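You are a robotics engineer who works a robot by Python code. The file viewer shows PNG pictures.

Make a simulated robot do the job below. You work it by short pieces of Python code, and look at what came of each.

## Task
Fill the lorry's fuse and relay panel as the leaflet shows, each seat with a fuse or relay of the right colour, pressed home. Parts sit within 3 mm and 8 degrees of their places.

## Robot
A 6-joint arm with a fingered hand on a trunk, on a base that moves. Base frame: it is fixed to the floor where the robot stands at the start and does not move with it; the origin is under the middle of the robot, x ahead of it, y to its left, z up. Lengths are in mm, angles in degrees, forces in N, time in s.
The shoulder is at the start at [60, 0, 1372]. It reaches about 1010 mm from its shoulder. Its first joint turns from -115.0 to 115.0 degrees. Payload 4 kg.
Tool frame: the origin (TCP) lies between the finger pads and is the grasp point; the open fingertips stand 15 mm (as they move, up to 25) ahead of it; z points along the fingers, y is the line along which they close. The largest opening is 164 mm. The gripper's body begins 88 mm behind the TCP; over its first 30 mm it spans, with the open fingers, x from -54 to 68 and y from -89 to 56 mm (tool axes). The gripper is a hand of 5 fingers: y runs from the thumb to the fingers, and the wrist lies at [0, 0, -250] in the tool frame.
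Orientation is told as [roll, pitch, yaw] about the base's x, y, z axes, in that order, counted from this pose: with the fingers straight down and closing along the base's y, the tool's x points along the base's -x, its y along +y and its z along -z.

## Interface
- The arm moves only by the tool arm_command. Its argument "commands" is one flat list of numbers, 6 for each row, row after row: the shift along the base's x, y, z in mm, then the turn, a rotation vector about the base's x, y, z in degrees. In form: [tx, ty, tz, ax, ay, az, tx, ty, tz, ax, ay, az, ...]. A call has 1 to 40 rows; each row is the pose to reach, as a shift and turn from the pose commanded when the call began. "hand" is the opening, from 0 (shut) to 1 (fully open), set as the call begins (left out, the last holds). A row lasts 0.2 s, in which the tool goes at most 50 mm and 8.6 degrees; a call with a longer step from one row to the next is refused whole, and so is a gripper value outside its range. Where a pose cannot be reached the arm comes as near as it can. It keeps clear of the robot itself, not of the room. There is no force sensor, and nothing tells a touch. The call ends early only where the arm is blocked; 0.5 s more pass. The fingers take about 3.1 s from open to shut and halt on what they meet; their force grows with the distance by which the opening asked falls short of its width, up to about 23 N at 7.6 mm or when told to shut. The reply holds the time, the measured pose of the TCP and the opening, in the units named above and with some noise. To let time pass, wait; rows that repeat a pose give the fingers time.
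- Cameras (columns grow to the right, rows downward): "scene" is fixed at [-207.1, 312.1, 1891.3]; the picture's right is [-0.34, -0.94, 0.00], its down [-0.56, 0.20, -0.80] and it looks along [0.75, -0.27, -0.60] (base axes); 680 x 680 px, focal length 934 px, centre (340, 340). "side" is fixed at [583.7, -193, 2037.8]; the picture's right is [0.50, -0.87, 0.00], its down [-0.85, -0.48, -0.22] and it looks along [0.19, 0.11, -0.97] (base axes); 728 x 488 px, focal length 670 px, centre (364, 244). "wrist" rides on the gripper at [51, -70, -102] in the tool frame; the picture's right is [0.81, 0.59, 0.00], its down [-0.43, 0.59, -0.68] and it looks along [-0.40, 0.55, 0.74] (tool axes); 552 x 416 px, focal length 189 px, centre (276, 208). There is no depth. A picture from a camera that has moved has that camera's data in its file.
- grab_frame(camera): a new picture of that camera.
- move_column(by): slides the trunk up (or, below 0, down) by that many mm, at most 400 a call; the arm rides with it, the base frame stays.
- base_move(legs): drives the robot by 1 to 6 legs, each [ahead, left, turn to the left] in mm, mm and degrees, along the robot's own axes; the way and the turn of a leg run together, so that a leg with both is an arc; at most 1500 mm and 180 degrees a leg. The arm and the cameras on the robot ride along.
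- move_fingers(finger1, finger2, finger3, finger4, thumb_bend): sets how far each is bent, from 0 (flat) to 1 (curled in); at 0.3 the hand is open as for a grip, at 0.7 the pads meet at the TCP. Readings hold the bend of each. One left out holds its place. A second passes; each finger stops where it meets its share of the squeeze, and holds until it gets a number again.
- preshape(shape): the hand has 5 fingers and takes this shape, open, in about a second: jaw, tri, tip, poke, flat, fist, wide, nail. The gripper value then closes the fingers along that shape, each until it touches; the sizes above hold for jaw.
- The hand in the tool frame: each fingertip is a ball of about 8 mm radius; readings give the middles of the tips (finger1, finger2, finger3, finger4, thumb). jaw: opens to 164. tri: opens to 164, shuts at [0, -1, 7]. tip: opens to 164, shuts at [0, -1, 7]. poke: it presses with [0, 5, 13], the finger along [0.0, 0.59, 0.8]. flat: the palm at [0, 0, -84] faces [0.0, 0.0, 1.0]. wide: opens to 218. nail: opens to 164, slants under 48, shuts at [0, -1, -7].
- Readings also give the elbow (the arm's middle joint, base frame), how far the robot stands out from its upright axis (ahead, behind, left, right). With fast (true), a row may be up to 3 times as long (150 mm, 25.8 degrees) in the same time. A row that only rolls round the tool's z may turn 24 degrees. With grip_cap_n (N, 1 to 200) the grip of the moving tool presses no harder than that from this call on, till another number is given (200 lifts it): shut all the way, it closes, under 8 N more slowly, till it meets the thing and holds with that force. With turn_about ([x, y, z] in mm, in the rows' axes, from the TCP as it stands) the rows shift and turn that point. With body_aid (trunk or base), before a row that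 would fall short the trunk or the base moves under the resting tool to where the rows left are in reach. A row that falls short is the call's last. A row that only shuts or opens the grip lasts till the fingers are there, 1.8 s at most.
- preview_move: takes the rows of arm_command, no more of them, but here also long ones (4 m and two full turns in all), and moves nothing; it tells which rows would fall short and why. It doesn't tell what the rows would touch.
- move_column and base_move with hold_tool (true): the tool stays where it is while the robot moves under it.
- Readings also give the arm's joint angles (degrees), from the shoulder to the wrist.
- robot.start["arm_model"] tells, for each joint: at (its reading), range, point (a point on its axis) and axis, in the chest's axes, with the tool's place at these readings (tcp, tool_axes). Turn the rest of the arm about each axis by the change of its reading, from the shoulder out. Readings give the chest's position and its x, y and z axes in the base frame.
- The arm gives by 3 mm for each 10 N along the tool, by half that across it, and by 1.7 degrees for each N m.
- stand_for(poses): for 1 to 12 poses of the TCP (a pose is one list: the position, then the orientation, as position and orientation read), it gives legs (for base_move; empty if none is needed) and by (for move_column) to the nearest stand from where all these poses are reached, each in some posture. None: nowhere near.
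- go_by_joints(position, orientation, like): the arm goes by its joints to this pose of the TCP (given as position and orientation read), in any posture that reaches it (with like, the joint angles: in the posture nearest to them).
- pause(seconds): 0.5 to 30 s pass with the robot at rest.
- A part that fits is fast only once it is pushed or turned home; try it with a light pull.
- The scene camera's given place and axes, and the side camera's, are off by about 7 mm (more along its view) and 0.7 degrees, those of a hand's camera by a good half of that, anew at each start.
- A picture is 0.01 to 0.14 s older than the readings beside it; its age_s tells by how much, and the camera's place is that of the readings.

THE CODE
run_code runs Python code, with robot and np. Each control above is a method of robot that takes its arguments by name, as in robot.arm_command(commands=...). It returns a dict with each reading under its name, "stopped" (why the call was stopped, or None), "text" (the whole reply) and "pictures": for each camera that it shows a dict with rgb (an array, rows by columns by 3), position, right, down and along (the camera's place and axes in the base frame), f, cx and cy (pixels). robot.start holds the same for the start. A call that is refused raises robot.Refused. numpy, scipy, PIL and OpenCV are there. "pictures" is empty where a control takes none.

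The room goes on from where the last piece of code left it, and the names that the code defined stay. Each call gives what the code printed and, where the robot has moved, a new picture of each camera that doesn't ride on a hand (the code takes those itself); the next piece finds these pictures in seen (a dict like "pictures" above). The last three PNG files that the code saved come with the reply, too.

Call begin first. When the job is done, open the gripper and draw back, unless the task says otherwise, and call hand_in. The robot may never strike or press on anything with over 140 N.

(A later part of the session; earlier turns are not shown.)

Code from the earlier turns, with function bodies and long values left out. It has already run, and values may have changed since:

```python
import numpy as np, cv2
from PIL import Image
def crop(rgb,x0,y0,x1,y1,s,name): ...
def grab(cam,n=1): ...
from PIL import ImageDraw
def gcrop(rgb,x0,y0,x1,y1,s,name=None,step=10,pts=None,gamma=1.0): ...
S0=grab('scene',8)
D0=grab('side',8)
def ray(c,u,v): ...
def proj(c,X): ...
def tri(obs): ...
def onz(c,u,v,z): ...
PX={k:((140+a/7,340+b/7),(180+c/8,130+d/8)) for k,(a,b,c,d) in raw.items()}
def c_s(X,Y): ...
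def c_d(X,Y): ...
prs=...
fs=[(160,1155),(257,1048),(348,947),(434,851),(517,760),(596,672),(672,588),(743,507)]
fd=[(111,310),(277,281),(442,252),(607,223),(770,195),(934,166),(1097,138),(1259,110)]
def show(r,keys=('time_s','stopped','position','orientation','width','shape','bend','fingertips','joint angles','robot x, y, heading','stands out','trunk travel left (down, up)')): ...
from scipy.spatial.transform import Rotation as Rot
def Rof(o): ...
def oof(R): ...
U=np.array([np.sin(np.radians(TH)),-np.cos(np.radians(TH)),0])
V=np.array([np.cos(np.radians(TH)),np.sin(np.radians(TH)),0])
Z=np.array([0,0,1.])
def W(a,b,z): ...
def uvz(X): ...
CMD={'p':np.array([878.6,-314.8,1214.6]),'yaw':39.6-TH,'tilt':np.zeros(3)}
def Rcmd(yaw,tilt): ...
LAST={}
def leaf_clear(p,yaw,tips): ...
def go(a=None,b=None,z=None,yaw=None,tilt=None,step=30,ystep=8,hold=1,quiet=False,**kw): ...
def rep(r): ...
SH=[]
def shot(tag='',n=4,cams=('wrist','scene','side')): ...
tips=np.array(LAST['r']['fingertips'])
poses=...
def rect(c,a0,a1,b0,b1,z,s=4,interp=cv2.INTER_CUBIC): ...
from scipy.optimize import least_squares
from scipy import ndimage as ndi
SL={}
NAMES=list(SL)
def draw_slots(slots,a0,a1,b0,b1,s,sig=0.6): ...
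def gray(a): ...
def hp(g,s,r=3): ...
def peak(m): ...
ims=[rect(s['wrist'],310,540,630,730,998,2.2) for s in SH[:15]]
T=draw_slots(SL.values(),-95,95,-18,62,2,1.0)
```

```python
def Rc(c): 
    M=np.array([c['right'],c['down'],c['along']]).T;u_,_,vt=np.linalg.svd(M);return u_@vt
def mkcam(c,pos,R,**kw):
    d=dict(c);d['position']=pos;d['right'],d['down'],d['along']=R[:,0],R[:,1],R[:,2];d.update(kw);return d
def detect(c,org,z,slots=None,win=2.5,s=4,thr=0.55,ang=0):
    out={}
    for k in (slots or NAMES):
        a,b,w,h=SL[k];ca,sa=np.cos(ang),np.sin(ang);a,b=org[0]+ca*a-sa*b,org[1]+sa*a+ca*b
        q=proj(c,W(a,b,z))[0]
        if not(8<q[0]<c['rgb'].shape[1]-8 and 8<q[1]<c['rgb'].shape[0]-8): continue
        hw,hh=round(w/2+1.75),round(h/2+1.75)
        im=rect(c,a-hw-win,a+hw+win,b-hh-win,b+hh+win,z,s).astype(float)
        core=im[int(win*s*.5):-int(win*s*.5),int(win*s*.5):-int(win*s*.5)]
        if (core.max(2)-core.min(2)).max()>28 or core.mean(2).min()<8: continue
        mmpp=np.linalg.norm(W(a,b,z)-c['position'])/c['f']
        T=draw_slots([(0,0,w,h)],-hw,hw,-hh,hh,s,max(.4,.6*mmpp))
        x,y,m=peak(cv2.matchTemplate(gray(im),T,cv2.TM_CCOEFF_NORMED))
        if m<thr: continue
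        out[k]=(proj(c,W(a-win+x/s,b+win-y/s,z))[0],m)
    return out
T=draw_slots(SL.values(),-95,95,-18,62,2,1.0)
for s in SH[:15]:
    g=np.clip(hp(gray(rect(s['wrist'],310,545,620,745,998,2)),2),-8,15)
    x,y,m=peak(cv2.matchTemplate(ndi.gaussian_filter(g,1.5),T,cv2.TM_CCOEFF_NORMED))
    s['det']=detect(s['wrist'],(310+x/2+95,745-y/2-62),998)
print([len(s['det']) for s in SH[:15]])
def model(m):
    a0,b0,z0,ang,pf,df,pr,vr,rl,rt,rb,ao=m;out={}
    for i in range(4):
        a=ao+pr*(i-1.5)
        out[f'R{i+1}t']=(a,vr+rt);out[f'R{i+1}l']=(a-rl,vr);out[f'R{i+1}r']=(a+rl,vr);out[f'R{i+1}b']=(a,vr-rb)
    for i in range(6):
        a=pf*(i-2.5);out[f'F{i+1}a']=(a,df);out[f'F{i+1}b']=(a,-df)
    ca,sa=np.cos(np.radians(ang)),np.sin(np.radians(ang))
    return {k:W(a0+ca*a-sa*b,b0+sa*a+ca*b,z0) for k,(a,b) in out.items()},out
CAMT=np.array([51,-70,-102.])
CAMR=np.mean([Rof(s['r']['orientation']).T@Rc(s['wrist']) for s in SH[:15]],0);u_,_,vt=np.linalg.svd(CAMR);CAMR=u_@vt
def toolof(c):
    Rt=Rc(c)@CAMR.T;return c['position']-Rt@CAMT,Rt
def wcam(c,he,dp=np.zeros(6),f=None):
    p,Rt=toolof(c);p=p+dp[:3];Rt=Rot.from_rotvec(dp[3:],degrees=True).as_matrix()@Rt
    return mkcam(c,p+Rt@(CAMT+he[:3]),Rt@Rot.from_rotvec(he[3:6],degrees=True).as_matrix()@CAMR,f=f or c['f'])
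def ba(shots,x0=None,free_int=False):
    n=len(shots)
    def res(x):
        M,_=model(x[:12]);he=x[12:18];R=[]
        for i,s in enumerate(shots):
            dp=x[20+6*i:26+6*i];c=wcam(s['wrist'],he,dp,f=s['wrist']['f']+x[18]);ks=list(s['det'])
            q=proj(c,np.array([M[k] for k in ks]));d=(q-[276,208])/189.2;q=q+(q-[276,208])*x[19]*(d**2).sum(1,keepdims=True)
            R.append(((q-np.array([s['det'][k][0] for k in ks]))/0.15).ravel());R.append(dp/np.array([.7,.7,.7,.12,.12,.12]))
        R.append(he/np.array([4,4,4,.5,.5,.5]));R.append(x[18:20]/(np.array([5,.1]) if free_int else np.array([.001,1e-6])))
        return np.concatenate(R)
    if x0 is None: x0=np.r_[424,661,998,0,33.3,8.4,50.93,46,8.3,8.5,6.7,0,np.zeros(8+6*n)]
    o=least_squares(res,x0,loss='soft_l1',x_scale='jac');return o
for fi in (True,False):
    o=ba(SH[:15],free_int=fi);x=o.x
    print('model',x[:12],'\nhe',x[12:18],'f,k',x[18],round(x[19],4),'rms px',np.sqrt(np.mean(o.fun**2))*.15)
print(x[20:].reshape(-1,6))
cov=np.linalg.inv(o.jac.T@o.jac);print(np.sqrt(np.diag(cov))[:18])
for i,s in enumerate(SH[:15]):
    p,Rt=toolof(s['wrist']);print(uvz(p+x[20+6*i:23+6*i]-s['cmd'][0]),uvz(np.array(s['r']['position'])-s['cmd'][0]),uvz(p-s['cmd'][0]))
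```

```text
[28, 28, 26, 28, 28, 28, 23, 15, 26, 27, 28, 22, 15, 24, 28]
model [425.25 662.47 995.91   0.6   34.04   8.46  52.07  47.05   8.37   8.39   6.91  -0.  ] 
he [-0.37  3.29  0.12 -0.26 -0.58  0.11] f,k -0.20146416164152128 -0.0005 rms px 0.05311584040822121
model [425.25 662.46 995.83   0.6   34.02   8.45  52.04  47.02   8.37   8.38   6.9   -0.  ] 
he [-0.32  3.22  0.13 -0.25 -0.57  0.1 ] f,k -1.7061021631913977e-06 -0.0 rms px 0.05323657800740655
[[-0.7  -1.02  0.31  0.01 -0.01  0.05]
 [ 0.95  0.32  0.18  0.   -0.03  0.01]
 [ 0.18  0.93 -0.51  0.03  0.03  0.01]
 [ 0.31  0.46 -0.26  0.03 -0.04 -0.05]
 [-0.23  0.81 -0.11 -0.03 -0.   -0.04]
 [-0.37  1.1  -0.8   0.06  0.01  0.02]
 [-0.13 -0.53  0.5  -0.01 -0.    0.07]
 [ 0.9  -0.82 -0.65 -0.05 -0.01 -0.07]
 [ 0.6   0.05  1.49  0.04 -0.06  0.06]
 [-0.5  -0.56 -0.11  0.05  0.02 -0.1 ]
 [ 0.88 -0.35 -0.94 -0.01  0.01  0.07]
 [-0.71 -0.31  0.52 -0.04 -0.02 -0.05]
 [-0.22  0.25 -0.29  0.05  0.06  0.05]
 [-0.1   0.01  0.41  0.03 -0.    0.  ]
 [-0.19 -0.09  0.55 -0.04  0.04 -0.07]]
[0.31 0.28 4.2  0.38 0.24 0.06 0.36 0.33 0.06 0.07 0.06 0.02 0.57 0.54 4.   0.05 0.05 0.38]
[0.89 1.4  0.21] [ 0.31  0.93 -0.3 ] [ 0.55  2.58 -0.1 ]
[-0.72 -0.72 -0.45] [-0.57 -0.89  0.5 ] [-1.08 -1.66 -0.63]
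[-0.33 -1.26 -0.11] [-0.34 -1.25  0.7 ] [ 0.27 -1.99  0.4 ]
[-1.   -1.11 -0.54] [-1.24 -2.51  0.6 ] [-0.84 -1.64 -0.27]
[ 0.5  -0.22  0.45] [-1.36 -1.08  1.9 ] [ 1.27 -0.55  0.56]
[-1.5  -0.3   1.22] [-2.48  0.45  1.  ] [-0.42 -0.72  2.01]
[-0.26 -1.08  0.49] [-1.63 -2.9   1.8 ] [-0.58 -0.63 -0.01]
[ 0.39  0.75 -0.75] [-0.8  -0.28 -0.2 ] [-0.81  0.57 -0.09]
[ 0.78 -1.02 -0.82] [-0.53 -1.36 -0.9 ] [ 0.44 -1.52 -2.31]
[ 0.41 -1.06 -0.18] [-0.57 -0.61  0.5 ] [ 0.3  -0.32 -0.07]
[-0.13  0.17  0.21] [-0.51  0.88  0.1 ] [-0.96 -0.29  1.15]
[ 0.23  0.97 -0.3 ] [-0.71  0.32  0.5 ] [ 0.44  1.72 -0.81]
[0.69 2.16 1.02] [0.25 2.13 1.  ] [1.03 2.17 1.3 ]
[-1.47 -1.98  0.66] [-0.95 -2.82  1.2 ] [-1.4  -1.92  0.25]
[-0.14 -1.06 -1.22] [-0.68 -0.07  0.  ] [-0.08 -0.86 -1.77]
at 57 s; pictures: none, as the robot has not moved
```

```python
XM=x[:12].copy();HE=x[12:18].copy()
def loc(c,slots=None,it=2,verbose=False,win=2.5):
    M,_=model(XM);dp=np.zeros(6)
    for k in range(it):
        cc=wcam(c,HE,dp);det=detect(cc,XM[:2],XM[2],slots=slots,ang=np.radians(XM[3]),win=win if k==0 else 1.5)
        ks=list(det)
        if len(ks)<2: return cc,None,det
        P3=np.array([M[k] for k in ks]);q=np.array([det[k][0] for k in ks])
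        f=lambda d:np.r_[((proj(wcam(c,HE,d),P3)-q)/0.1).ravel(),d/np.array([1,1,1,.12,.12,.12])]
        o=least_squares(f,dp,loss='soft_l1');dp=o.x
    p,Rt=toolof(c)
    return wcam(c,HE,dp),(p+dp[:3],Rot.from_rotvec(dp[3:],degrees=True).as_matrix()@Rt),det
_,loc2=model(XM)
for k in NAMES: SL[k]=(*loc2[k],*SL[k][2:])
go(430,660,1100,-90,hold=0)
for i in range(5):
    c=grab('wrist');cc,tp,det=loc(c);print(len(det),uvz(tp[0]-CMD['p']),uvz(toolof(c)[0]-CMD['p']),uvz(Rot.from_matrix(tp[1]@Rcmd(CMD['yaw'],CMD['tilt']).T).as_rotvec(degrees=True)))
    robot.pause(seconds=.5)
n0=len(SH)
for p,t in [((430,660,1115,-90),20*V),((400,655,1115,-60),22*V),((450,655,1115,-120),22*V),((430,660,1115,-90),-20*V),((400,655,1115,-60),-22*V),((450,655,1115,-120),-22*V),((430,640,1115,-90),18*U),((430,640,1115,-60),18*U)]:
    go(*p,tilt=(CMD['tilt']+t)/2,hold=0,quiet=True) if np.linalg.norm(CMD['tilt']-t)<10 else None
    n=int(np.ceil(np.linalg.norm(CMD['tilt']-t)/6));t0=CMD['tilt'].copy()
    for k in range(1,n+1): go(tilt=t0+(t-t0)*k/n,z=1115,hold=0,quiet=True)
    go(*p,tilt=t,hold=3,ystep=5);s=shot('tilt',2);s['det']=loc(s['wrist'],win=4)[2];print(len(s['det']))
t0=CMD['tilt'].copy()
for k in range(1,4): go(tilt=t0*(1-k/3),hold=0,quiet=True)
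for s in SH[:15]: s['det']=loc(s['wrist'])[2]
use=[s for s in SH if len(s.get('det',[]))>5]
o=ba(use,np.r_[XM,HE,np.zeros(2+6*len(use))]);x=o.x
print('model',x[:12],'\nhe',x[12:18],'rms px',np.sqrt(np.mean(o.fun**2))*.15)
cov=np.linalg.inv(o.jac.T@o.jac);print(np.sqrt(np.diag(cov))[:18]);print(x[20:].reshape(-1,6)[15:])
```

```text
t58 cmd [ 430.  660. 1100.] yaw -90.0 err [-0.24 -1.15  0.6 ] [ 0.2 -0.1 -0.1] w 163.7 chest z 1371.4
28 [ 1.07 -0.6   0.37] [ 1.12 -0.18  0.07] [ 0.24 -0.06 -0.16]
28 [ 0.9 -0.3  0.3] [ 0.89 -0.46 -0.36] [ 0.16 -0.05 -0.08]
28 [ 0.89 -0.33  0.35] [ 0.92 -0.47 -0.25] [ 0.18 -0.06 -0.11]
28 [ 0.9  -0.29  0.36] [ 0.92 -0.47 -0.25] [ 0.17 -0.05 -0.1 ]
28 [ 0.88 -0.31  0.34] [ 0.92 -0.47 -0.25] [ 0.17 -0.05 -0.1 ]
t64 cmd [ 430.  660. 1115.] yaw -90.0 err [-1.18 -0.25  0.6 ] [ 0.09 -0.1  -0.13] w 163.7 chest z 1371.4
28
t67 cmd [ 400.  655. 1115.] yaw -60.0 err [-1.41  1.5  -0.4 ] [-0.   -0.04 -0.1 ] w 163.7 chest z 1371.4
21
t70 cmd [ 450.  655. 1115.] yaw -120.0 err [ 0.83 -1.54  1.8 ] [0.08 0.27 0.14] w 163.7 chest z 1371.4
28
t76 cmd [ 430.  660. 1115.] yaw -90.0 err [0.03 1.22 0.7 ] [-0.09  0.1  -0.03] w 163.7 chest z 1371.4
26
t80 cmd [ 400.  655. 1115.] yaw -60.0 err [ 0.15 -1.33  0.2 ] [-0.24 -0.11  0.1 ] w 163.7 chest z 1371.4
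28
t83 cmd [ 450.  655. 1115.] yaw -120.0 err [-0.53  0.74  0.6 ] [-0.16 -0.22  0.  ] w 163.7 chest z 1371.4
20
t88 cmd [ 430.  640. 1115.] yaw -90.0 err [-1.12  0.29 -0.4 ] [-0.1 -0.2  0.1] w 163.7 chest z 1371.1
28
t90 cmd [ 430.  640. 1115.] yaw -60.0 err [-0.06 -1.1  -1.3 ] [0.08 0.03 0.04] w 163.7 chest z 1371.1
28
model [425.23 662.49 994.71   0.58  34.06   8.46  52.09  47.07   8.38   8.39   6.93   0.  ] 
he [-0.33  3.03  1.07 -0.25 -0.57  0.13] rms px 0.06008102484272944
[0.25 0.26 1.08 0.18 0.2  0.05 0.3  0.27 0.05 0.06 0.05 0.02 0.44 0.41 1.05 0.04 0.04 0.18]
[[ 0.29 -0.51 -0.07  0.05  0.05 -0.11]
 [-0.08 -0.12  0.66  0.01 -0.02  0.  ]
 [-1.02  0.51 -0.69  0.    0.01 -0.  ]
 [ 0.51  0.42  0.33 -0.04 -0.04  0.02]
 [-0.04 -0.53 -0.01 -0.02  0.02 -0.01]
 [-0.73 -0.    0.23 -0.   -0.08 -0.07]
 [-0.33 -0.24 -0.08  0.01 -0.02  0.03]
 [ 0.76 -0.21 -0.79 -0.05  0.01  0.01]]
at 92 s; pictures: scene, side
```

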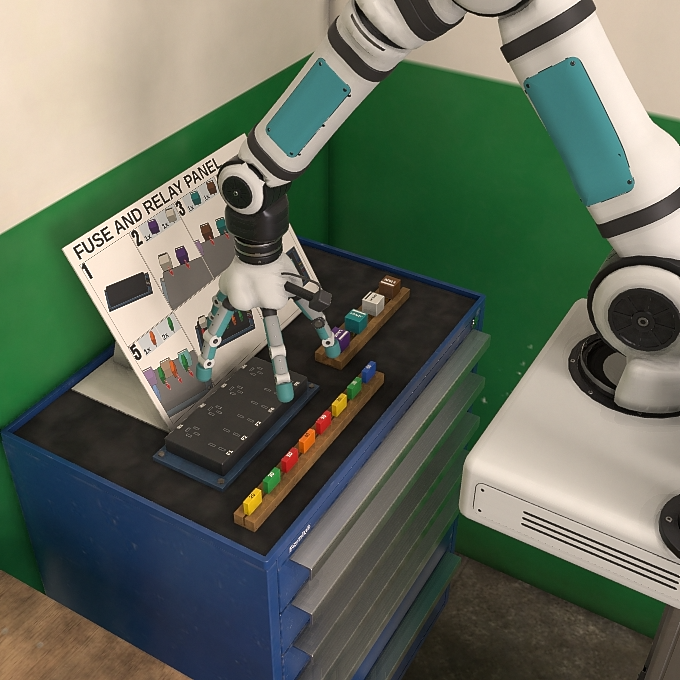

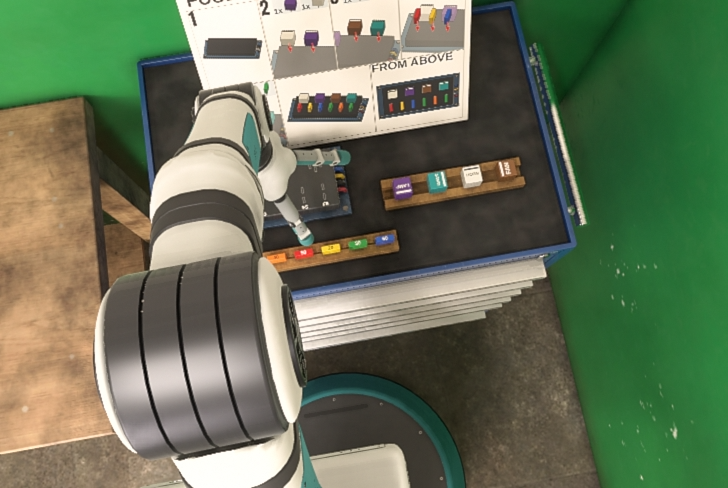

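```python
XM=np.array([425.23,662.49,994.9,0.58,34,8.45,52,47,8.37,8.38,6.92,0]);HE=np.array([-0.33,3.08,1.12,-0.25,-0.57,0.13])
M,loc2=model(XM)
for k in NAMES: SL[k]=(*loc2[k],*SL[k][2:])
def fcam(c,d): return mkcam(c,c['position']+d[:3],Rot.from_rotvec(d[3:],degrees=True).as_matrix()@Rc(c))
FD={}
for nm,c,j in (('scene',S0,0),('side',D0,1)):
    P3=np.array([M[k] for k in NAMES]);q=np.array([PX[k][j] for k in NAMES])
    for it in range(2):
        o=least_squares(lambda d:np.r_[((proj(fcam(c,d),P3)-q)/0.15).ravel(),d/np.array([8,8,8,.6,.6,.6])],np.zeros(6),loss='soft_l1')
        det=detect(fcam(c,o.x),XM[:2],XM[2],ang=np.radians(XM[3]),thr=.5)
        print(nm,o.x,np.sqrt(np.mean(o.fun**2))*.15,len(det))
        P3=np.array([M[k] for k in det]);q=np.array([det[k][0] for k in det])
    FD[nm]=o.x
S1=fcam(S0,FD['scene']);D1=fcam(D0,FD['side'])
for k,(s,d) in prs.items():
    X,e=tri([(S1,*s),(D1,*d)]); print(k,uvz(X),np.round(e,1))
for a,b in zip(fs,fd):
    X,e=tri([(S1,220+a[0]/5,265+a[1]/5),(D1,175+b[0]/6,220+b[1]/6)]); print(uvz(X),np.round(e,1))
print('leaflet BR',uvz(tri([(S1,323.2,291),(D1,468,119.5)])[0]))
print('leaflet BL',uvz(tri([(S1,170,431),(D1,225,159.5)])[0]))
for top,bot in [((62.5,248.5),tri([(S1,170,431),(D1,225,159.5)])[0]),((245,133),tri([(S1,323.2,291),(D1,468,119.5)])[0])]:
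    o_,d=ray(S1,*top);t=((bot-o_)@U)/(d@U);print('top',uvz(o_+t*d))
RS={}
for p in [(340,590,1060,-90),(450,590,1060,-90),(560,590,1060,-90),(660,650,1070,-90),(760,650,1070,-90),(700,630,1070,0),(640,630,1070,0),(520,580,1060,0),(400,580,1060,0),(300,580,1060,0)]:
    go(*p,hold=3);RS[p]=shot('rack',3)
Image.fromarray(np.vstack([np.hstack([RS[k]['wrist']['rgb'] for k in list(RS)[i:i+3]]) for i in (0,3,6)])).save('a.png')
```

```text
scene [ 2.69  1.51 -8.06 -0.15  0.48  0.2 ] 0.17991906276452913 28
scene [ 6.98  4.61 -5.07 -0.34  0.71  0.19] 0.12003740927168416 28
side [-0.06 -5.2   4.28  0.2   0.01  0.03] 0.1136961582266389 28
side [-1.79 -3.36  5.39  0.1  -0.07  0.01] 0.08461021515754427 28
purple_bar [ 638.31  638.68 1004.38] [0. 0.]
teal_bar [ 705.98  649.43 1003.88] [0.2 0.2]
white_bar [ 753.76  659.3  1004.17] [0.3 0.3]
brown_bar [ 802.58  650.14 1004.31] [0.1 0.1]
[ 287.01  564.93 1000.51] [0.1 0.1]
[ 331.21  565.22 1000.87] [0. 0.]
[ 375.18  565.71 1000.95] [0. 0.]
[ 419.23  566.37 1000.75] [0.1 0.1]
[ 462.94  566.65 1000.83] [0. 0.]
[ 507.06  567.23 1000.85] [0. 0.]
[ 551.02  567.54 1001.05] [0. 0.]
[ 594.75  568.07 1001.46] [0.3 0.3]
leaflet BR [775.25 760.83 964.92]
leaflet BL [353.21 757.03 967.51]
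top [ 353.21  908.1  1224.86]
top [ 775.25  912.65 1224.7 ]
t94 cmd [ 340.  590. 1060.] yaw -90.0 err [ 0.03 -1.48  0.1 ] [-0.1 -0.2 -0.1] w 163.7 chest z 1371.6
t96 cmd [ 450.  590. 1060.] yaw -90.0 err [-1.45 -1.71  1.7 ] [-0.1 -0.2 -0. ] w 163.7 chest z 1372.2
t98 cmd [ 560.  590. 1060.] yaw -90.0 err [-0.38  0.23  1.3 ] [-0.1 -0.1 -0. ] w 163.7 chest z 1372.2
t99 cmd [ 660.  650. 1070.] yaw -90.0 err [ 0.18  0.89 -1.3 ] [-0.1 -0.1 -0. ] w 163.7 chest z 1371.8
t101 cmd [ 760.  650. 1070.] yaw -90.0 err [-1.58 -2.55 -0.1 ] [-0.1 -0.1 -0. ] w 163.7 chest z 1371.8
t104 cmd [ 700.  630. 1070.] yaw 0.0 err [ 0.76 -0.28 -1.5 ] [0.  0.  0.1] w 163.7 chest z 1371.8
t105 cmd [ 640.  630. 1070.] yaw 0.0 err [-1.44 -0.7   0.8 ] [-0.  -0.1 -0.1] w 163.7 chest z 1371.8
t107 cmd [ 520.  580. 1060.] yaw 0.0 err [-0.18  1.64  0.2 ] [-0.  -0.1 -0.1] w 163.7 chest z 1371.4
t110 cmd [ 400.  580. 1060.] yaw 0.0 err [-0.07 -0.95 -0.4 ] [-0.  -0.1 -0.1] w 163.7 chest z 1371.1
t111 cmd [ 300.  580. 1060.] yaw 0.0 err [ 2.21  1.55 -0.8 ] [-0.  -0.1 -0.1] w 163.7 chest z 1371.1
at 111 s; pictures: scene, side, a.png
```

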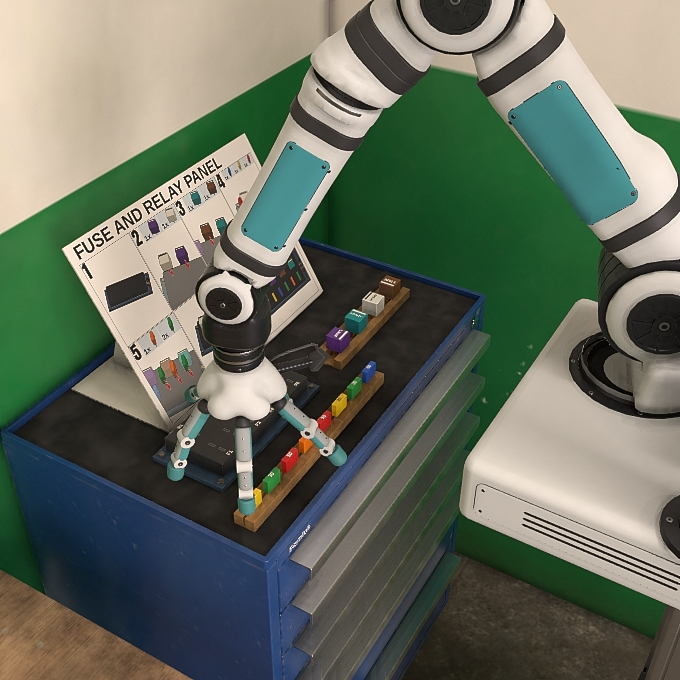

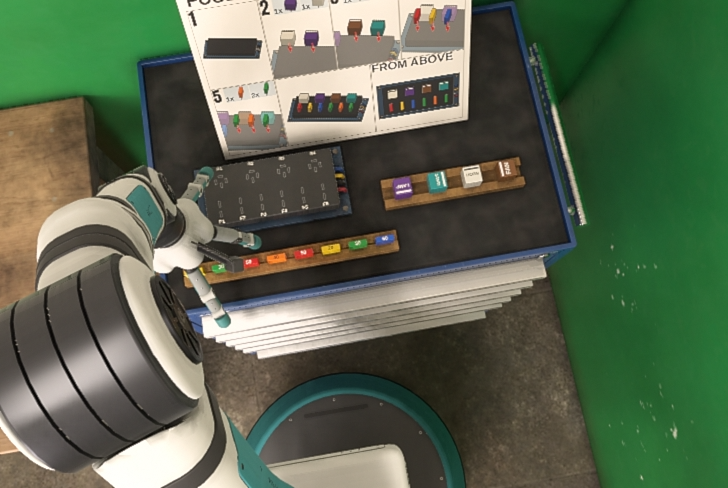

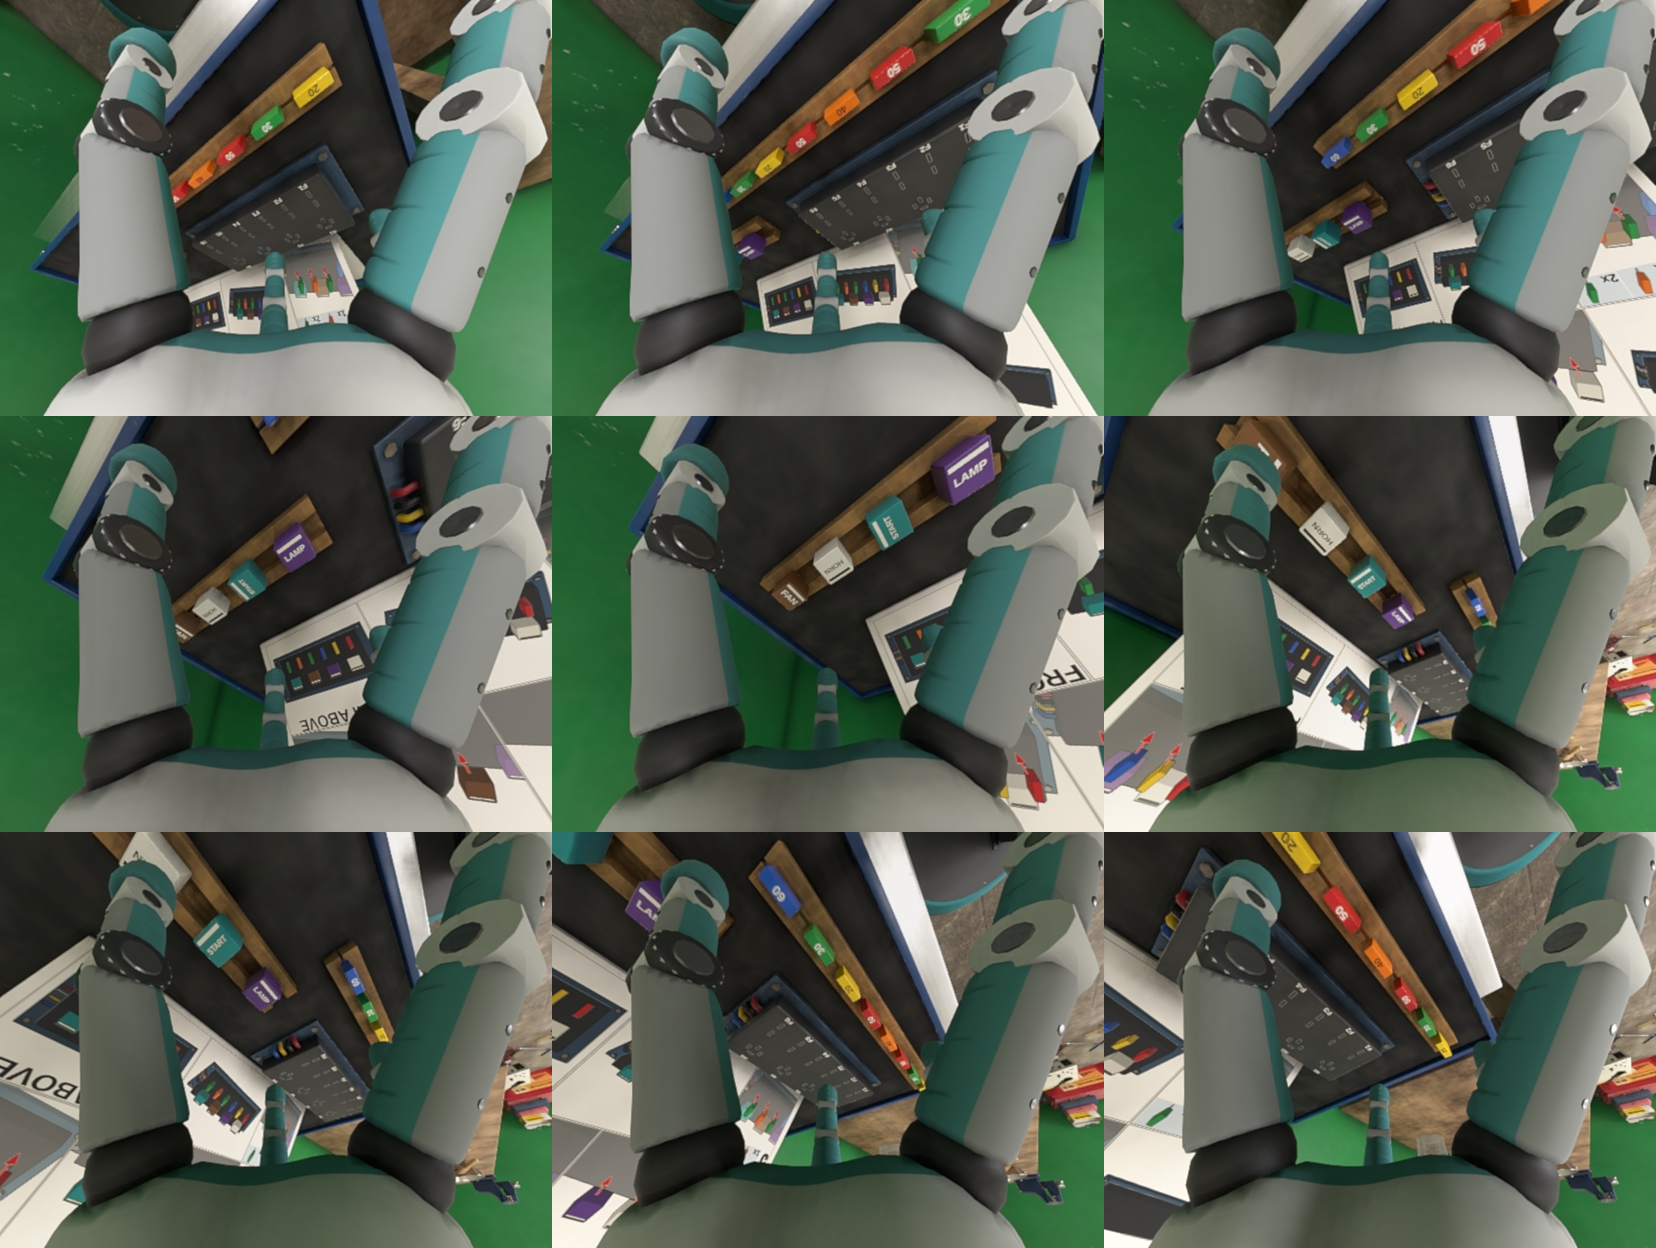

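```python
def leaf_clear(p,yaw,tips):
    R=Rcmd(yaw,np.zeros(3));X=uvz(p+np.array(tips)@R.T)
    return float(np.min((757+(X[:,2]-966)*0.591-X[:,1])*0.861-8))
B2W=np.array([U,V,Z]).T
def Rpart(yaw,ta=0,tb=0): return B2W@Rot.from_rotvec([ta,tb,0],degrees=True).as_matrix()@Rot.from_euler('z',yaw,degrees=True).as_matrix()
# box: origin at the middle of the top face; dims (lx,ly,h)
def box_edges(dim):
    a,b,h=dim[0]/2,dim[1]/2,dim[2];E=[]
    for sx in(-1,1):
        for sy in(-1,1): E.append(((sx*a,sy*b,0),(sx*a,sy*b,-h),(sx,0,0),(0,sy,0)))
    for z,nz in((0,1),(-h,-1)):
        for s_ in(-1,1):
            E.append(((-a,s_*b,z),(a,s_*b,z),(0,s_,0),(0,0,nz)));E.append(((s_*a,-b,z),(s_*a,b,z),(s_,0,0),(0,0,nz)))
    return [tuple(np.array(v,float) for v in e) for e in E]
def vis_edges(c,p,R,dim):
    out=[];cp=(c['position']-p)@R
    for i,(A,B,n1,n2) in enumerate(box_edges(dim)):
        v1,v2=(cp-A)@n1>0,(cp-A)@n2>0
        if v1 or v2: out.append((i,A,B,v1!=v2))
    return out
def overlay(c,boxes,centre,half=45,s=8,pts=None,gamma=.8,segs=None):
    q=proj(c,centre)[0];x0=int(max(0,q[0]-half));y0=int(max(0,q[1]-half));H_,W_=c['rgb'].shape[:2]
    x0=min(x0,W_-2*half);y0=min(y0,H_-2*half)
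    im=gcrop(c['rgb'],x0,y0,x0+2*half,y0+2*half,s,step=0,gamma=gamma);d=ImageDraw.Draw(im)
    for p,R,dim in boxes:
        for i,A,B,sil in vis_edges(c,p,R,dim):
            e=(proj(c,np.array([p+R@A,p+R@B]))-[x0,y0])*s;d.line(list(e.ravel()),fill=(0,255,0),width=1)
    if segs is not None:
        for A,B in segs:
            e=(proj(c,np.array([A,B]))-[x0,y0])*s;d.line(list(e.ravel()),fill=(255,255,0),width=1)
    if pts is not None:
        for e in pts:
            e=(np.array(e)-[x0,y0])*s;d.ellipse([e[0]-1.5,e[1]-1.5,e[0]+1.5,e[1]+1.5],fill=(255,0,255))
    return np.array(im)
def tile(ims,n,name):
    h=max(i.shape[0] for i in ims);w=max(i.shape[1] for i in ims);rows=-(-len(ims)//n);o=np.zeros((rows*h,n*w,3),np.uint8)
    for k,i in enumerate(ims): o[k//n*h:k//n*h+i.shape[0],k%n*w:k%n*w+i.shape[1]]=i
    Image.fromarray(o).save(name)
RK=list(RS);WC=[]
for k in RK:
    cc,tp,det=loc(RS[k]['wrist']);WC.append(cc);print(k,len(det))
RDIM=np.array([28,28,25.]);FDIM=np.array([29.2,8.9,21.6])
RP={'purple':[638.3,648.7,1004.2],'teal':[696,649.4,1004.2],'white':[754,649.8,1004.2],'brown':[812,650.2,1004.2]}
FP=[[287+44*i,564.9+.45*i,1000.8] for i in range(8)]
bx=[(W(*p),Rpart(.58),RDIM) for p in RP.values()]+[(W(*p),Rpart(.58),FDIM) for p in FP]
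tile([overlay(WC[3],bx,W(*RP['purple'])-10*Z,35,7),overlay(WC[4],bx,W(*RP['white'])-10*Z,35,7),overlay(WC[5],bx,W(*RP['white'])-10*Z,35,7),
      overlay(WC[0],bx,W(*FP[1])-10*Z,35,7),overlay(WC[2],bx,W(*FP[6])-10*Z,35,7),overlay(WC[8],bx,W(*FP[3])-10*Z,35,7),
      overlay(S1,bx,W(*RP['purple'])-10*Z,27,9),overlay(S1,bx,W(*RP['white'])-10*Z,27,9),overlay(S1,bx,W(*FP[1])-10*Z,27,9)],3,'a.png')
im=gcrop(WC[3]['rgb'],255,195,385,325,9,step=0).rotate(160,Image.BICUBIC);im.save('b.png')
```

```text
(340, 590, 1060, -90) 19
(450, 590, 1060, -90) 20
(560, 590, 1060, -90) 8
(660, 650, 1070, -90) 0
(760, 650, 1070, -90) 0
(700, 630, 1070, 0) 0
(640, 630, 1070, 0) 11
(520, 580, 1060, 0) 16
(400, 580, 1060, 0) 15
(300, 580, 1060, 0) 8
at 111 s; pictures: a.png, b.png
```

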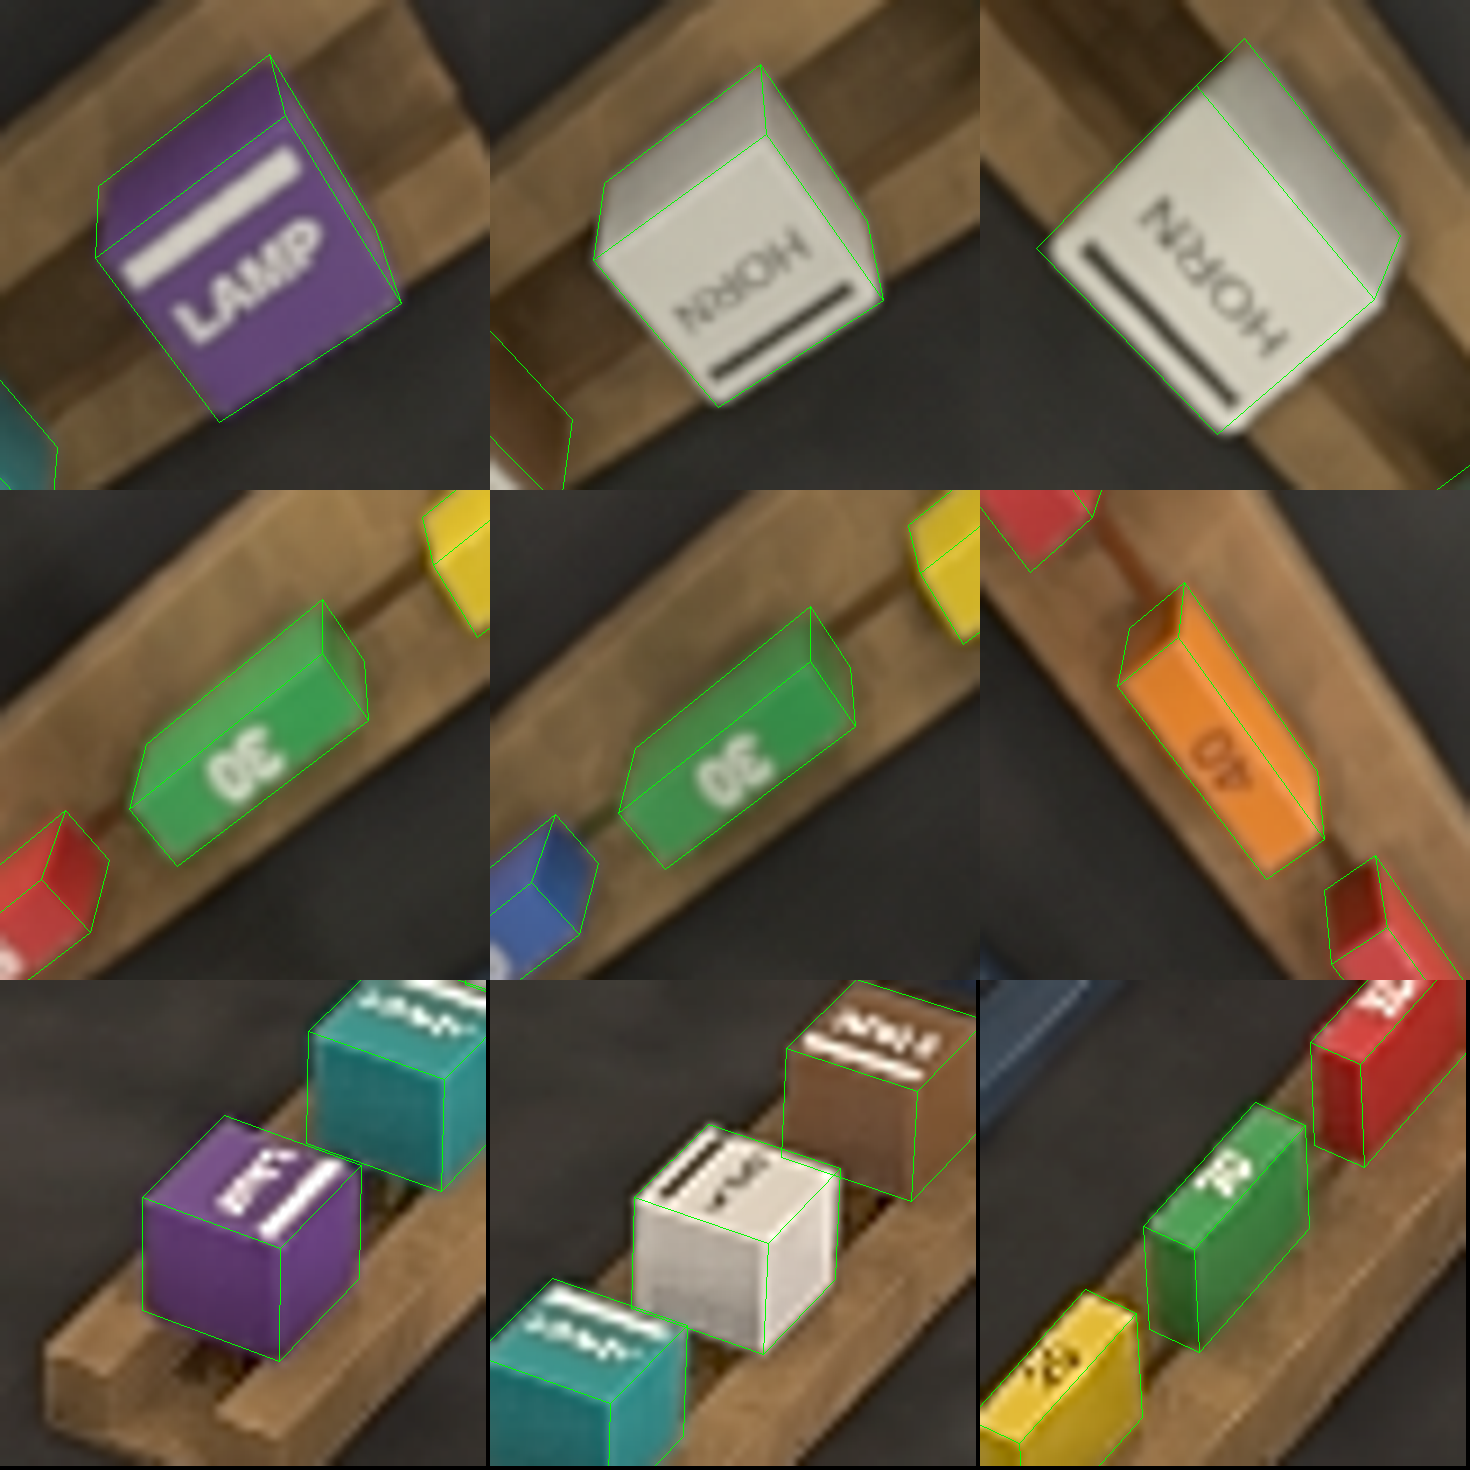

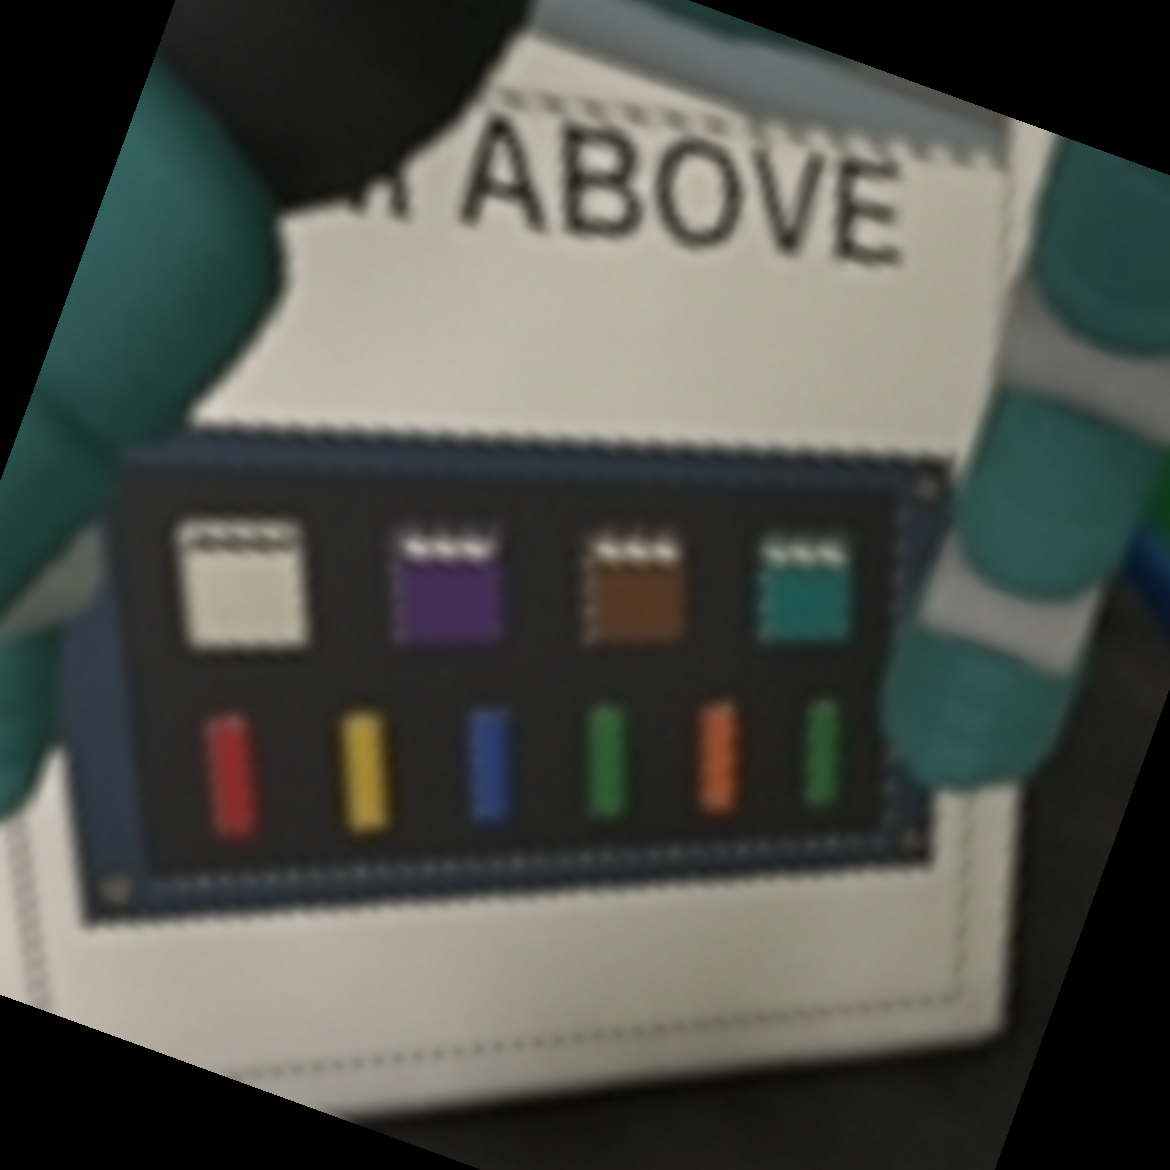

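```python
def edge_pts(c,p,R,dim,rad=0.9,sp=1.5,marg=2.0,only_sil=False):
    out=[];cp=(c['position']-p)@R
    for i,(A,B,n1,n2) in enumerate(box_edges(dim)):
        v1,v2=(cp-A)@n1>0,(cp-A)@n2>0
        if not(v1 or v2): continue
        sil=v1!=v2
        if only_sil and not sil: continue
        L=np.linalg.norm(B-A);t=(B-A)/L
        if sil:
            n=np.cross(t,cp-A);n/=np.linalg.norm(n);n*=np.sign(n@(n1+n2))
        else: n=(n1+n2)/2**.5
        # skip edges whose face is seen too obliquely to be resolved
        w=cp-(A+B)/2;w/=np.linalg.norm(w)
        if not sil and min(w@n1,w@n2)<0.15: continue
        for s_ in np.arange(marg,L-marg+.01,sp): out.append((A+t*s_-rad*(n1+n2)+rad*n,t,n,sil,i))
    return out
def sample(img,q):
    return np.stack([ndi.map_coordinates(img[...,k],[q[...,1]-.5,q[...,0]-.5],order=3,prefilter=False,mode='nearest') for k in range(3)],-1)
def pre(c):
    if '_f' not in c or c.get('_id')!=id(c['rgb']):
        c['_f']=np.stack([ndi.spline_filter(c['rgb'][...,k].astype(float),3) for k in range(3)],-1);c['_id']=id(c['rgb'])
    return c['_f']
def occluded(c,X,caps):
    o=c['position'];bad=np.zeros(len(X),bool)
    for S,rr in caps:
        d=X-o;L=np.linalg.norm(d,axis=1);d=d/L[:,None];t=(S-o)@d.T
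        dist=np.linalg.norm(o+d*t[:,None]-S,axis=1);bad|=(dist<rr)&(t<L+3)
    return bad
def measure(c,p,R,dim,rng=2.5,caps=(),test=None,gmin=6,**kw):
    E=edge_pts(c,p,R,dim,**kw);X=np.array([e[0] for e in E]);Xw=p+X@R.T
    q=proj(c,Xw);tq=proj(c,Xw+np.array([e[1] for e in E])@R.T*.1)-q;tq/=np.linalg.norm(tq,axis=1,keepdims=True)
    nq=np.stack([-tq[:,1],tq[:,0]],1);sg=np.sign(((proj(c,Xw+np.array([e[2] for e in E])@R.T*.1)-q)*nq).sum(1));sg[sg==0]=1;nq*=sg[:,None]
    ds=np.arange(-rng-1.5,rng+1.51,.25);img=pre(c)
    pr=np.mean([sample(img,q[:,None]+ds[None,:,None]*nq[:,None]+k*tq[:,None]) for k in(-.8,0,.8)],0)
    g=np.linalg.norm(ndi.gaussian_filter1d(pr,1.6,axis=1,order=1),axis=2)*4
    bad=occluded(c,Xw,caps);out=[]
    for k in range(len(E)):
        if bad[k]: continue
        gk=g[k];idx=[j for j in range(6,len(ds)-6) if gk[j]>=gk[j-1] and gk[j]>gk[j+1] and gk[j]>gmin]
        if test is not None: idx=[j for j in idx if test(pr[k,j-6],pr[k,j+6],E[k][3])]
        if not idx: continue
        j=max(idx,key=lambda j:np.sqrt(gk[j])*np.exp(-.5*(ds[j]/(.8*rng))**2))
        d=ds[j]+.25*.5*(gk[j-1]-gk[j+1])/(gk[j-1]-2*gk[j]+gk[j+1])
        out.append((X[k],q[k]+d*nq[k],nq[k],1. if E[k][3] else .5))
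    return out
def fitbox(cams,p,R,dim,sig=(3,3,3,3,3,4),caps=(),test=None,rngs=(3,2,1.2,1.0),wts=None,**kw):
    p0,Rr=p.copy(),R.copy();d=np.zeros(6)
    pose=lambda d:(p0+B2W@d[:3],Rot.from_rotvec(B2W@d[3:],degrees=True).as_matrix()@Rr)
    for rng in rngs:
        ms=[measure(c,*pose(d),dim,rng if c['f']<300 else min(rng,2),caps,test,**kw) for c in cams]
        dat=[(c,*[np.array([m[j] for m in mm]) for j in range(4)],(wts or [1]*9)[i]) for i,(c,mm) in enumerate(zip(cams,ms)) if mm]
        def f(d):
            p,R=pose(d);return np.concatenate([((proj(c,p+X@R.T)-q)*n).sum(1)*w*ww/.3 for c,X,q,n,w,ww in dat]+[d/np.array(sig)])
        o=least_squares(f,d,loss='cauchy' if rng<2.5 else 'soft_l1');d=o.x
    sd=np.sqrt(np.diag(np.linalg.inv(o.jac.T@o.jac)))
    return (*pose(d),[[m[1] for m in mm] for mm in ms],sd,np.median(abs(o.fun))*.3)
def desc(p,R):
    Q=B2W.T@R;yaw=np.degrees(np.arctan2(Q[1,0],Q[0,0]))
    return 'top %s yaw %.2f lean(u,v) %.2f %.2f'%(uvz(p),yaw,np.degrees(Q[0,2]),np.degrees(Q[1,2]))
for k in RP:
    cams=[S1,D1];p,R,pts,sd,e=fitbox(cams,W(*RP[k]),Rpart(.58),RDIM,sig=(3,3,.5,.3,.3,4),rngs=(1.5,1,1));print(k,desc(p,R),sd,e)
for q in FP:
    cams=[S1,D1];p,R,pts,sd,e=fitbox(cams,W(*q),Rpart(.58),FDIM,sig=(3,3,.5,.3,.3,4),rngs=(1.5,1,1));print(desc(p,R),sd,e)
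go(600,600,1080,-60,quiet=True)
go(754,652.1,1045,-89.4,hand=0.29,hold=4)
s=shot('hover');c=wcam(s['wrist'],HE)
p,R,pts,sd,e=fitbox([c],W(*RP['white']),Rpart(.58),RDIM,sig=(3,3,.3,.2,.2,3));print(desc(p,R),sd,e)
print(s['r']['fingertips'])
tile([overlay(c,[(p,R,RDIM)],p,70,5,pts[0]),overlay(fcam(s['scene'],FD['scene']),[(p,R,RDIM)],p+20*Z,70,5)],2,'a.png')
```

```text
purple top [ 638.63  650.62 1002.79] yaw -0.81 lean(u,v) 0.06 6.40 [0.14 0.19 0.22 0.59 0.26 0.46] 0.17791845693275687
teal top [ 696.82  649.5  1002.61] yaw -1.06 lean(u,v) 0.17 0.12 [0.19 0.17 0.24 0.33 0.38 0.53] 0.20200196536946322
white top [ 754.42  649.95 1003.38] yaw -0.18 lean(u,v) -0.14 0.12 [0.14 0.13 0.19 0.32 0.31 0.47] 0.17025516340733673
brown top [ 812.61  650.5  1003.62] yaw -3.49 lean(u,v) -0.07 -0.03 [0.2  0.16 0.24 0.27 0.3  0.56] 0.2425294203562685
top [ 287.26  564.97 1000.49] yaw 0.37 lean(u,v) -0.33 0.35 [0.18 0.11 0.18 0.4  0.77 0.4 ] 0.09604579565918112
top [ 331.    564.99 1000.99] yaw 0.90 lean(u,v) -0.02 -0.98 [0.11 0.12 0.19 0.44 0.28 0.38] 0.11490449567954407
top [ 375.03  565.64 1000.88] yaw 0.62 lean(u,v) -0.19 -0.85 [0.19 0.14 0.22 0.44 0.48 0.45] 0.1353814446308247
top [ 418.98  566.1  1000.92] yaw 0.54 lean(u,v) -0.01 0.04 [0.11 0.09 0.19 0.24 0.28 0.37] 0.08674469778792845
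top [ 463.04  566.62 1001.05] yaw 0.59 lean(u,v) -0.11 -0.38 [0.11 0.14 0.21 0.48 0.33 0.46] 0.13699253751278628
top [ 507.16  567.   1001.02] yaw 0.49 lean(u,v) -0.04 0.27 [0.11 0.12 0.2  0.4  0.29 0.39] 0.10722836788184036
top [ 550.68  567.28 1001.13] yaw 0.38 lean(u,v) 0.07 -0.15 [0.15 0.13 0.23 0.31 0.31 0.45] 0.12745601079628643
top [ 595.09  567.89 1001.03] yaw 0.26 lean(u,v) -0.17 0.25 [0.14 0.14 0.21 0.44 0.42 0.45] 0.1406953712465527
t117 cmd [ 754.   652.1 1045. ] yaw -89.4 err [-0.55 -1.09  2.7 ] [-0.1 -0.  -0.1] w 50.4 chest z 1372.4
top [ 753.87  649.15 1005.41] yaw -0.06 lean(u,v) -0.11 -0.08 [0.12 0.16 0.33 0.21 0.22 0.27] 0.08487842998895434
[[112.7, -37.1, -10.6], [18.7, 24.4, 6.3], [-16.9, 25.1, 7.6], [-112.6, -35.6, -10.1], [-0.3, -34.7, 5.2]]
at 117 s; pictures: scene, side, a.png
```

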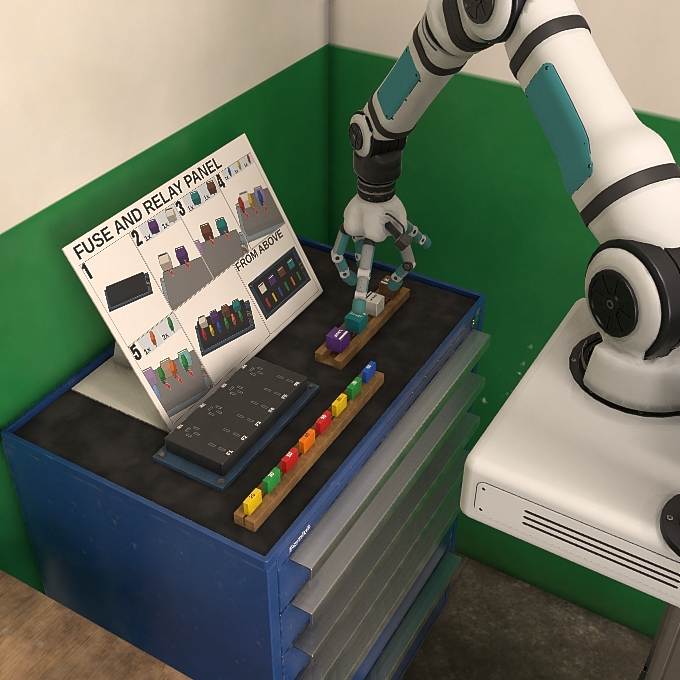

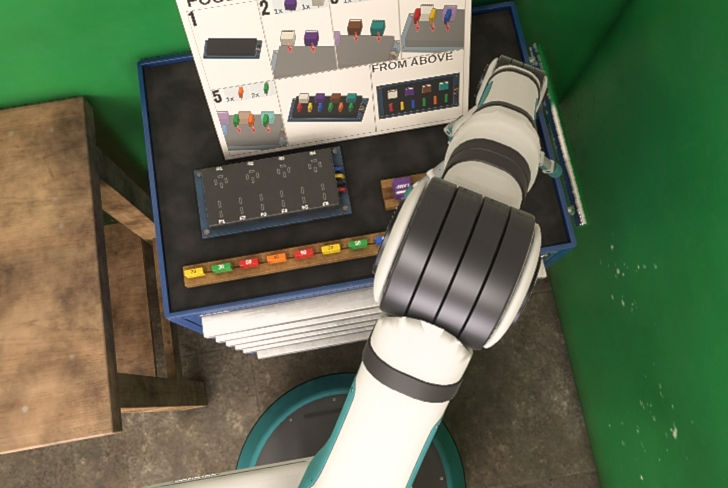

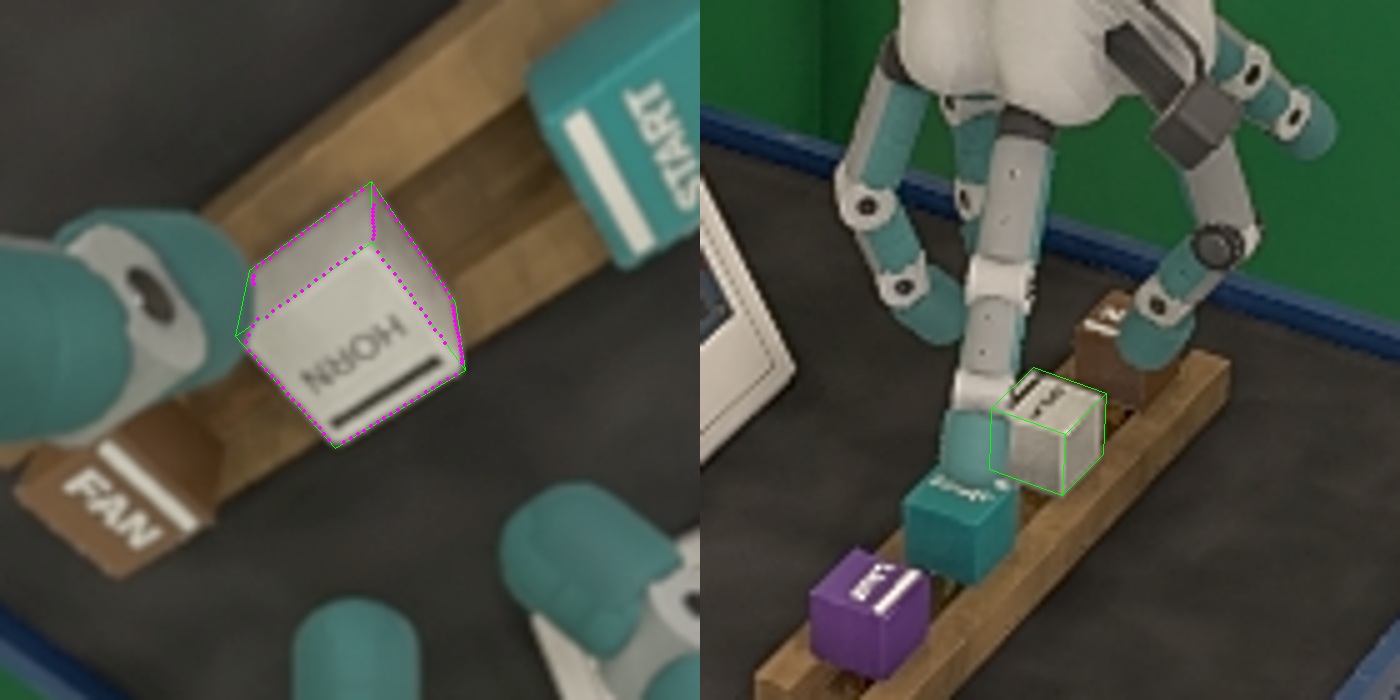

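```python
def caps_of(tp,tips,rr=(11,11,11,11,12.5)):
    p,R=tp;out=[]
    for t,r_ in zip(tips,rr):
        t=np.array(t,float);rad=np.r_[t[:2]/np.linalg.norm(t[:2]),0]
        for k in (0,6,12,18,26,34): out.append((p+R@(t+k*(rad*.62+np.array([0,0,-.78]))),r_-1.5*(k==0)))
    return out
def intool(tp,p,R): return tp[1].T@(p-tp[0]),tp[1].T@R
go(754,651.8,998.5,step=12,hold=3)
s=shot('down');c=wcam(s['wrist'],HE);tp=toolof(s['wrist']);caps=caps_of(tp,s['r']['fingertips'])
p,R,pts,sd,e=fitbox([c],W(*RP['white']),Rpart(.58),RDIM,sig=(3,3,1,.2,.2,3),caps=caps);print(desc(p,R),sd,e,'in tool',intool(tp,p,R)[0])
print(s['r']['fingertips'])
tipsW=tp[0]+np.array(s['r']['fingertips'])@tp[1].T
cs=fcam(s['scene'],FD['scene'])
tile([overlay(c,[(p,R,RDIM)],p,70,5,pts[0]+list(proj(c,tipsW))),overlay(cs,[(p,R,RDIM)],p,50,7,list(proj(cs,tipsW)))],2,'a.png')
```

```text
t119 cmd [754.  651.8 998.5] yaw -89.4 err [1.2  0.24 1.6 ] [ 0.   0.  -0.1] w 47.6 chest z 1372.4
top [ 753.82  649.9  1003.31] yaw 0.59 lean(u,v) -0.06 0.06 [0.1  0.13 0.18 0.19 0.18 0.25] 0.09684277050740113 in tool [ 1.5  -2.73 -3.99]
[[110.3, -35.8, -9.7], [19.3, 25.1, 6.2], [-17.5, 26.1, 6.7], [-113.2, -37.5, -10.7], [-0.2, -31.1, 7.4]]
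at 119 s; pictures: scene, side, a.png
```

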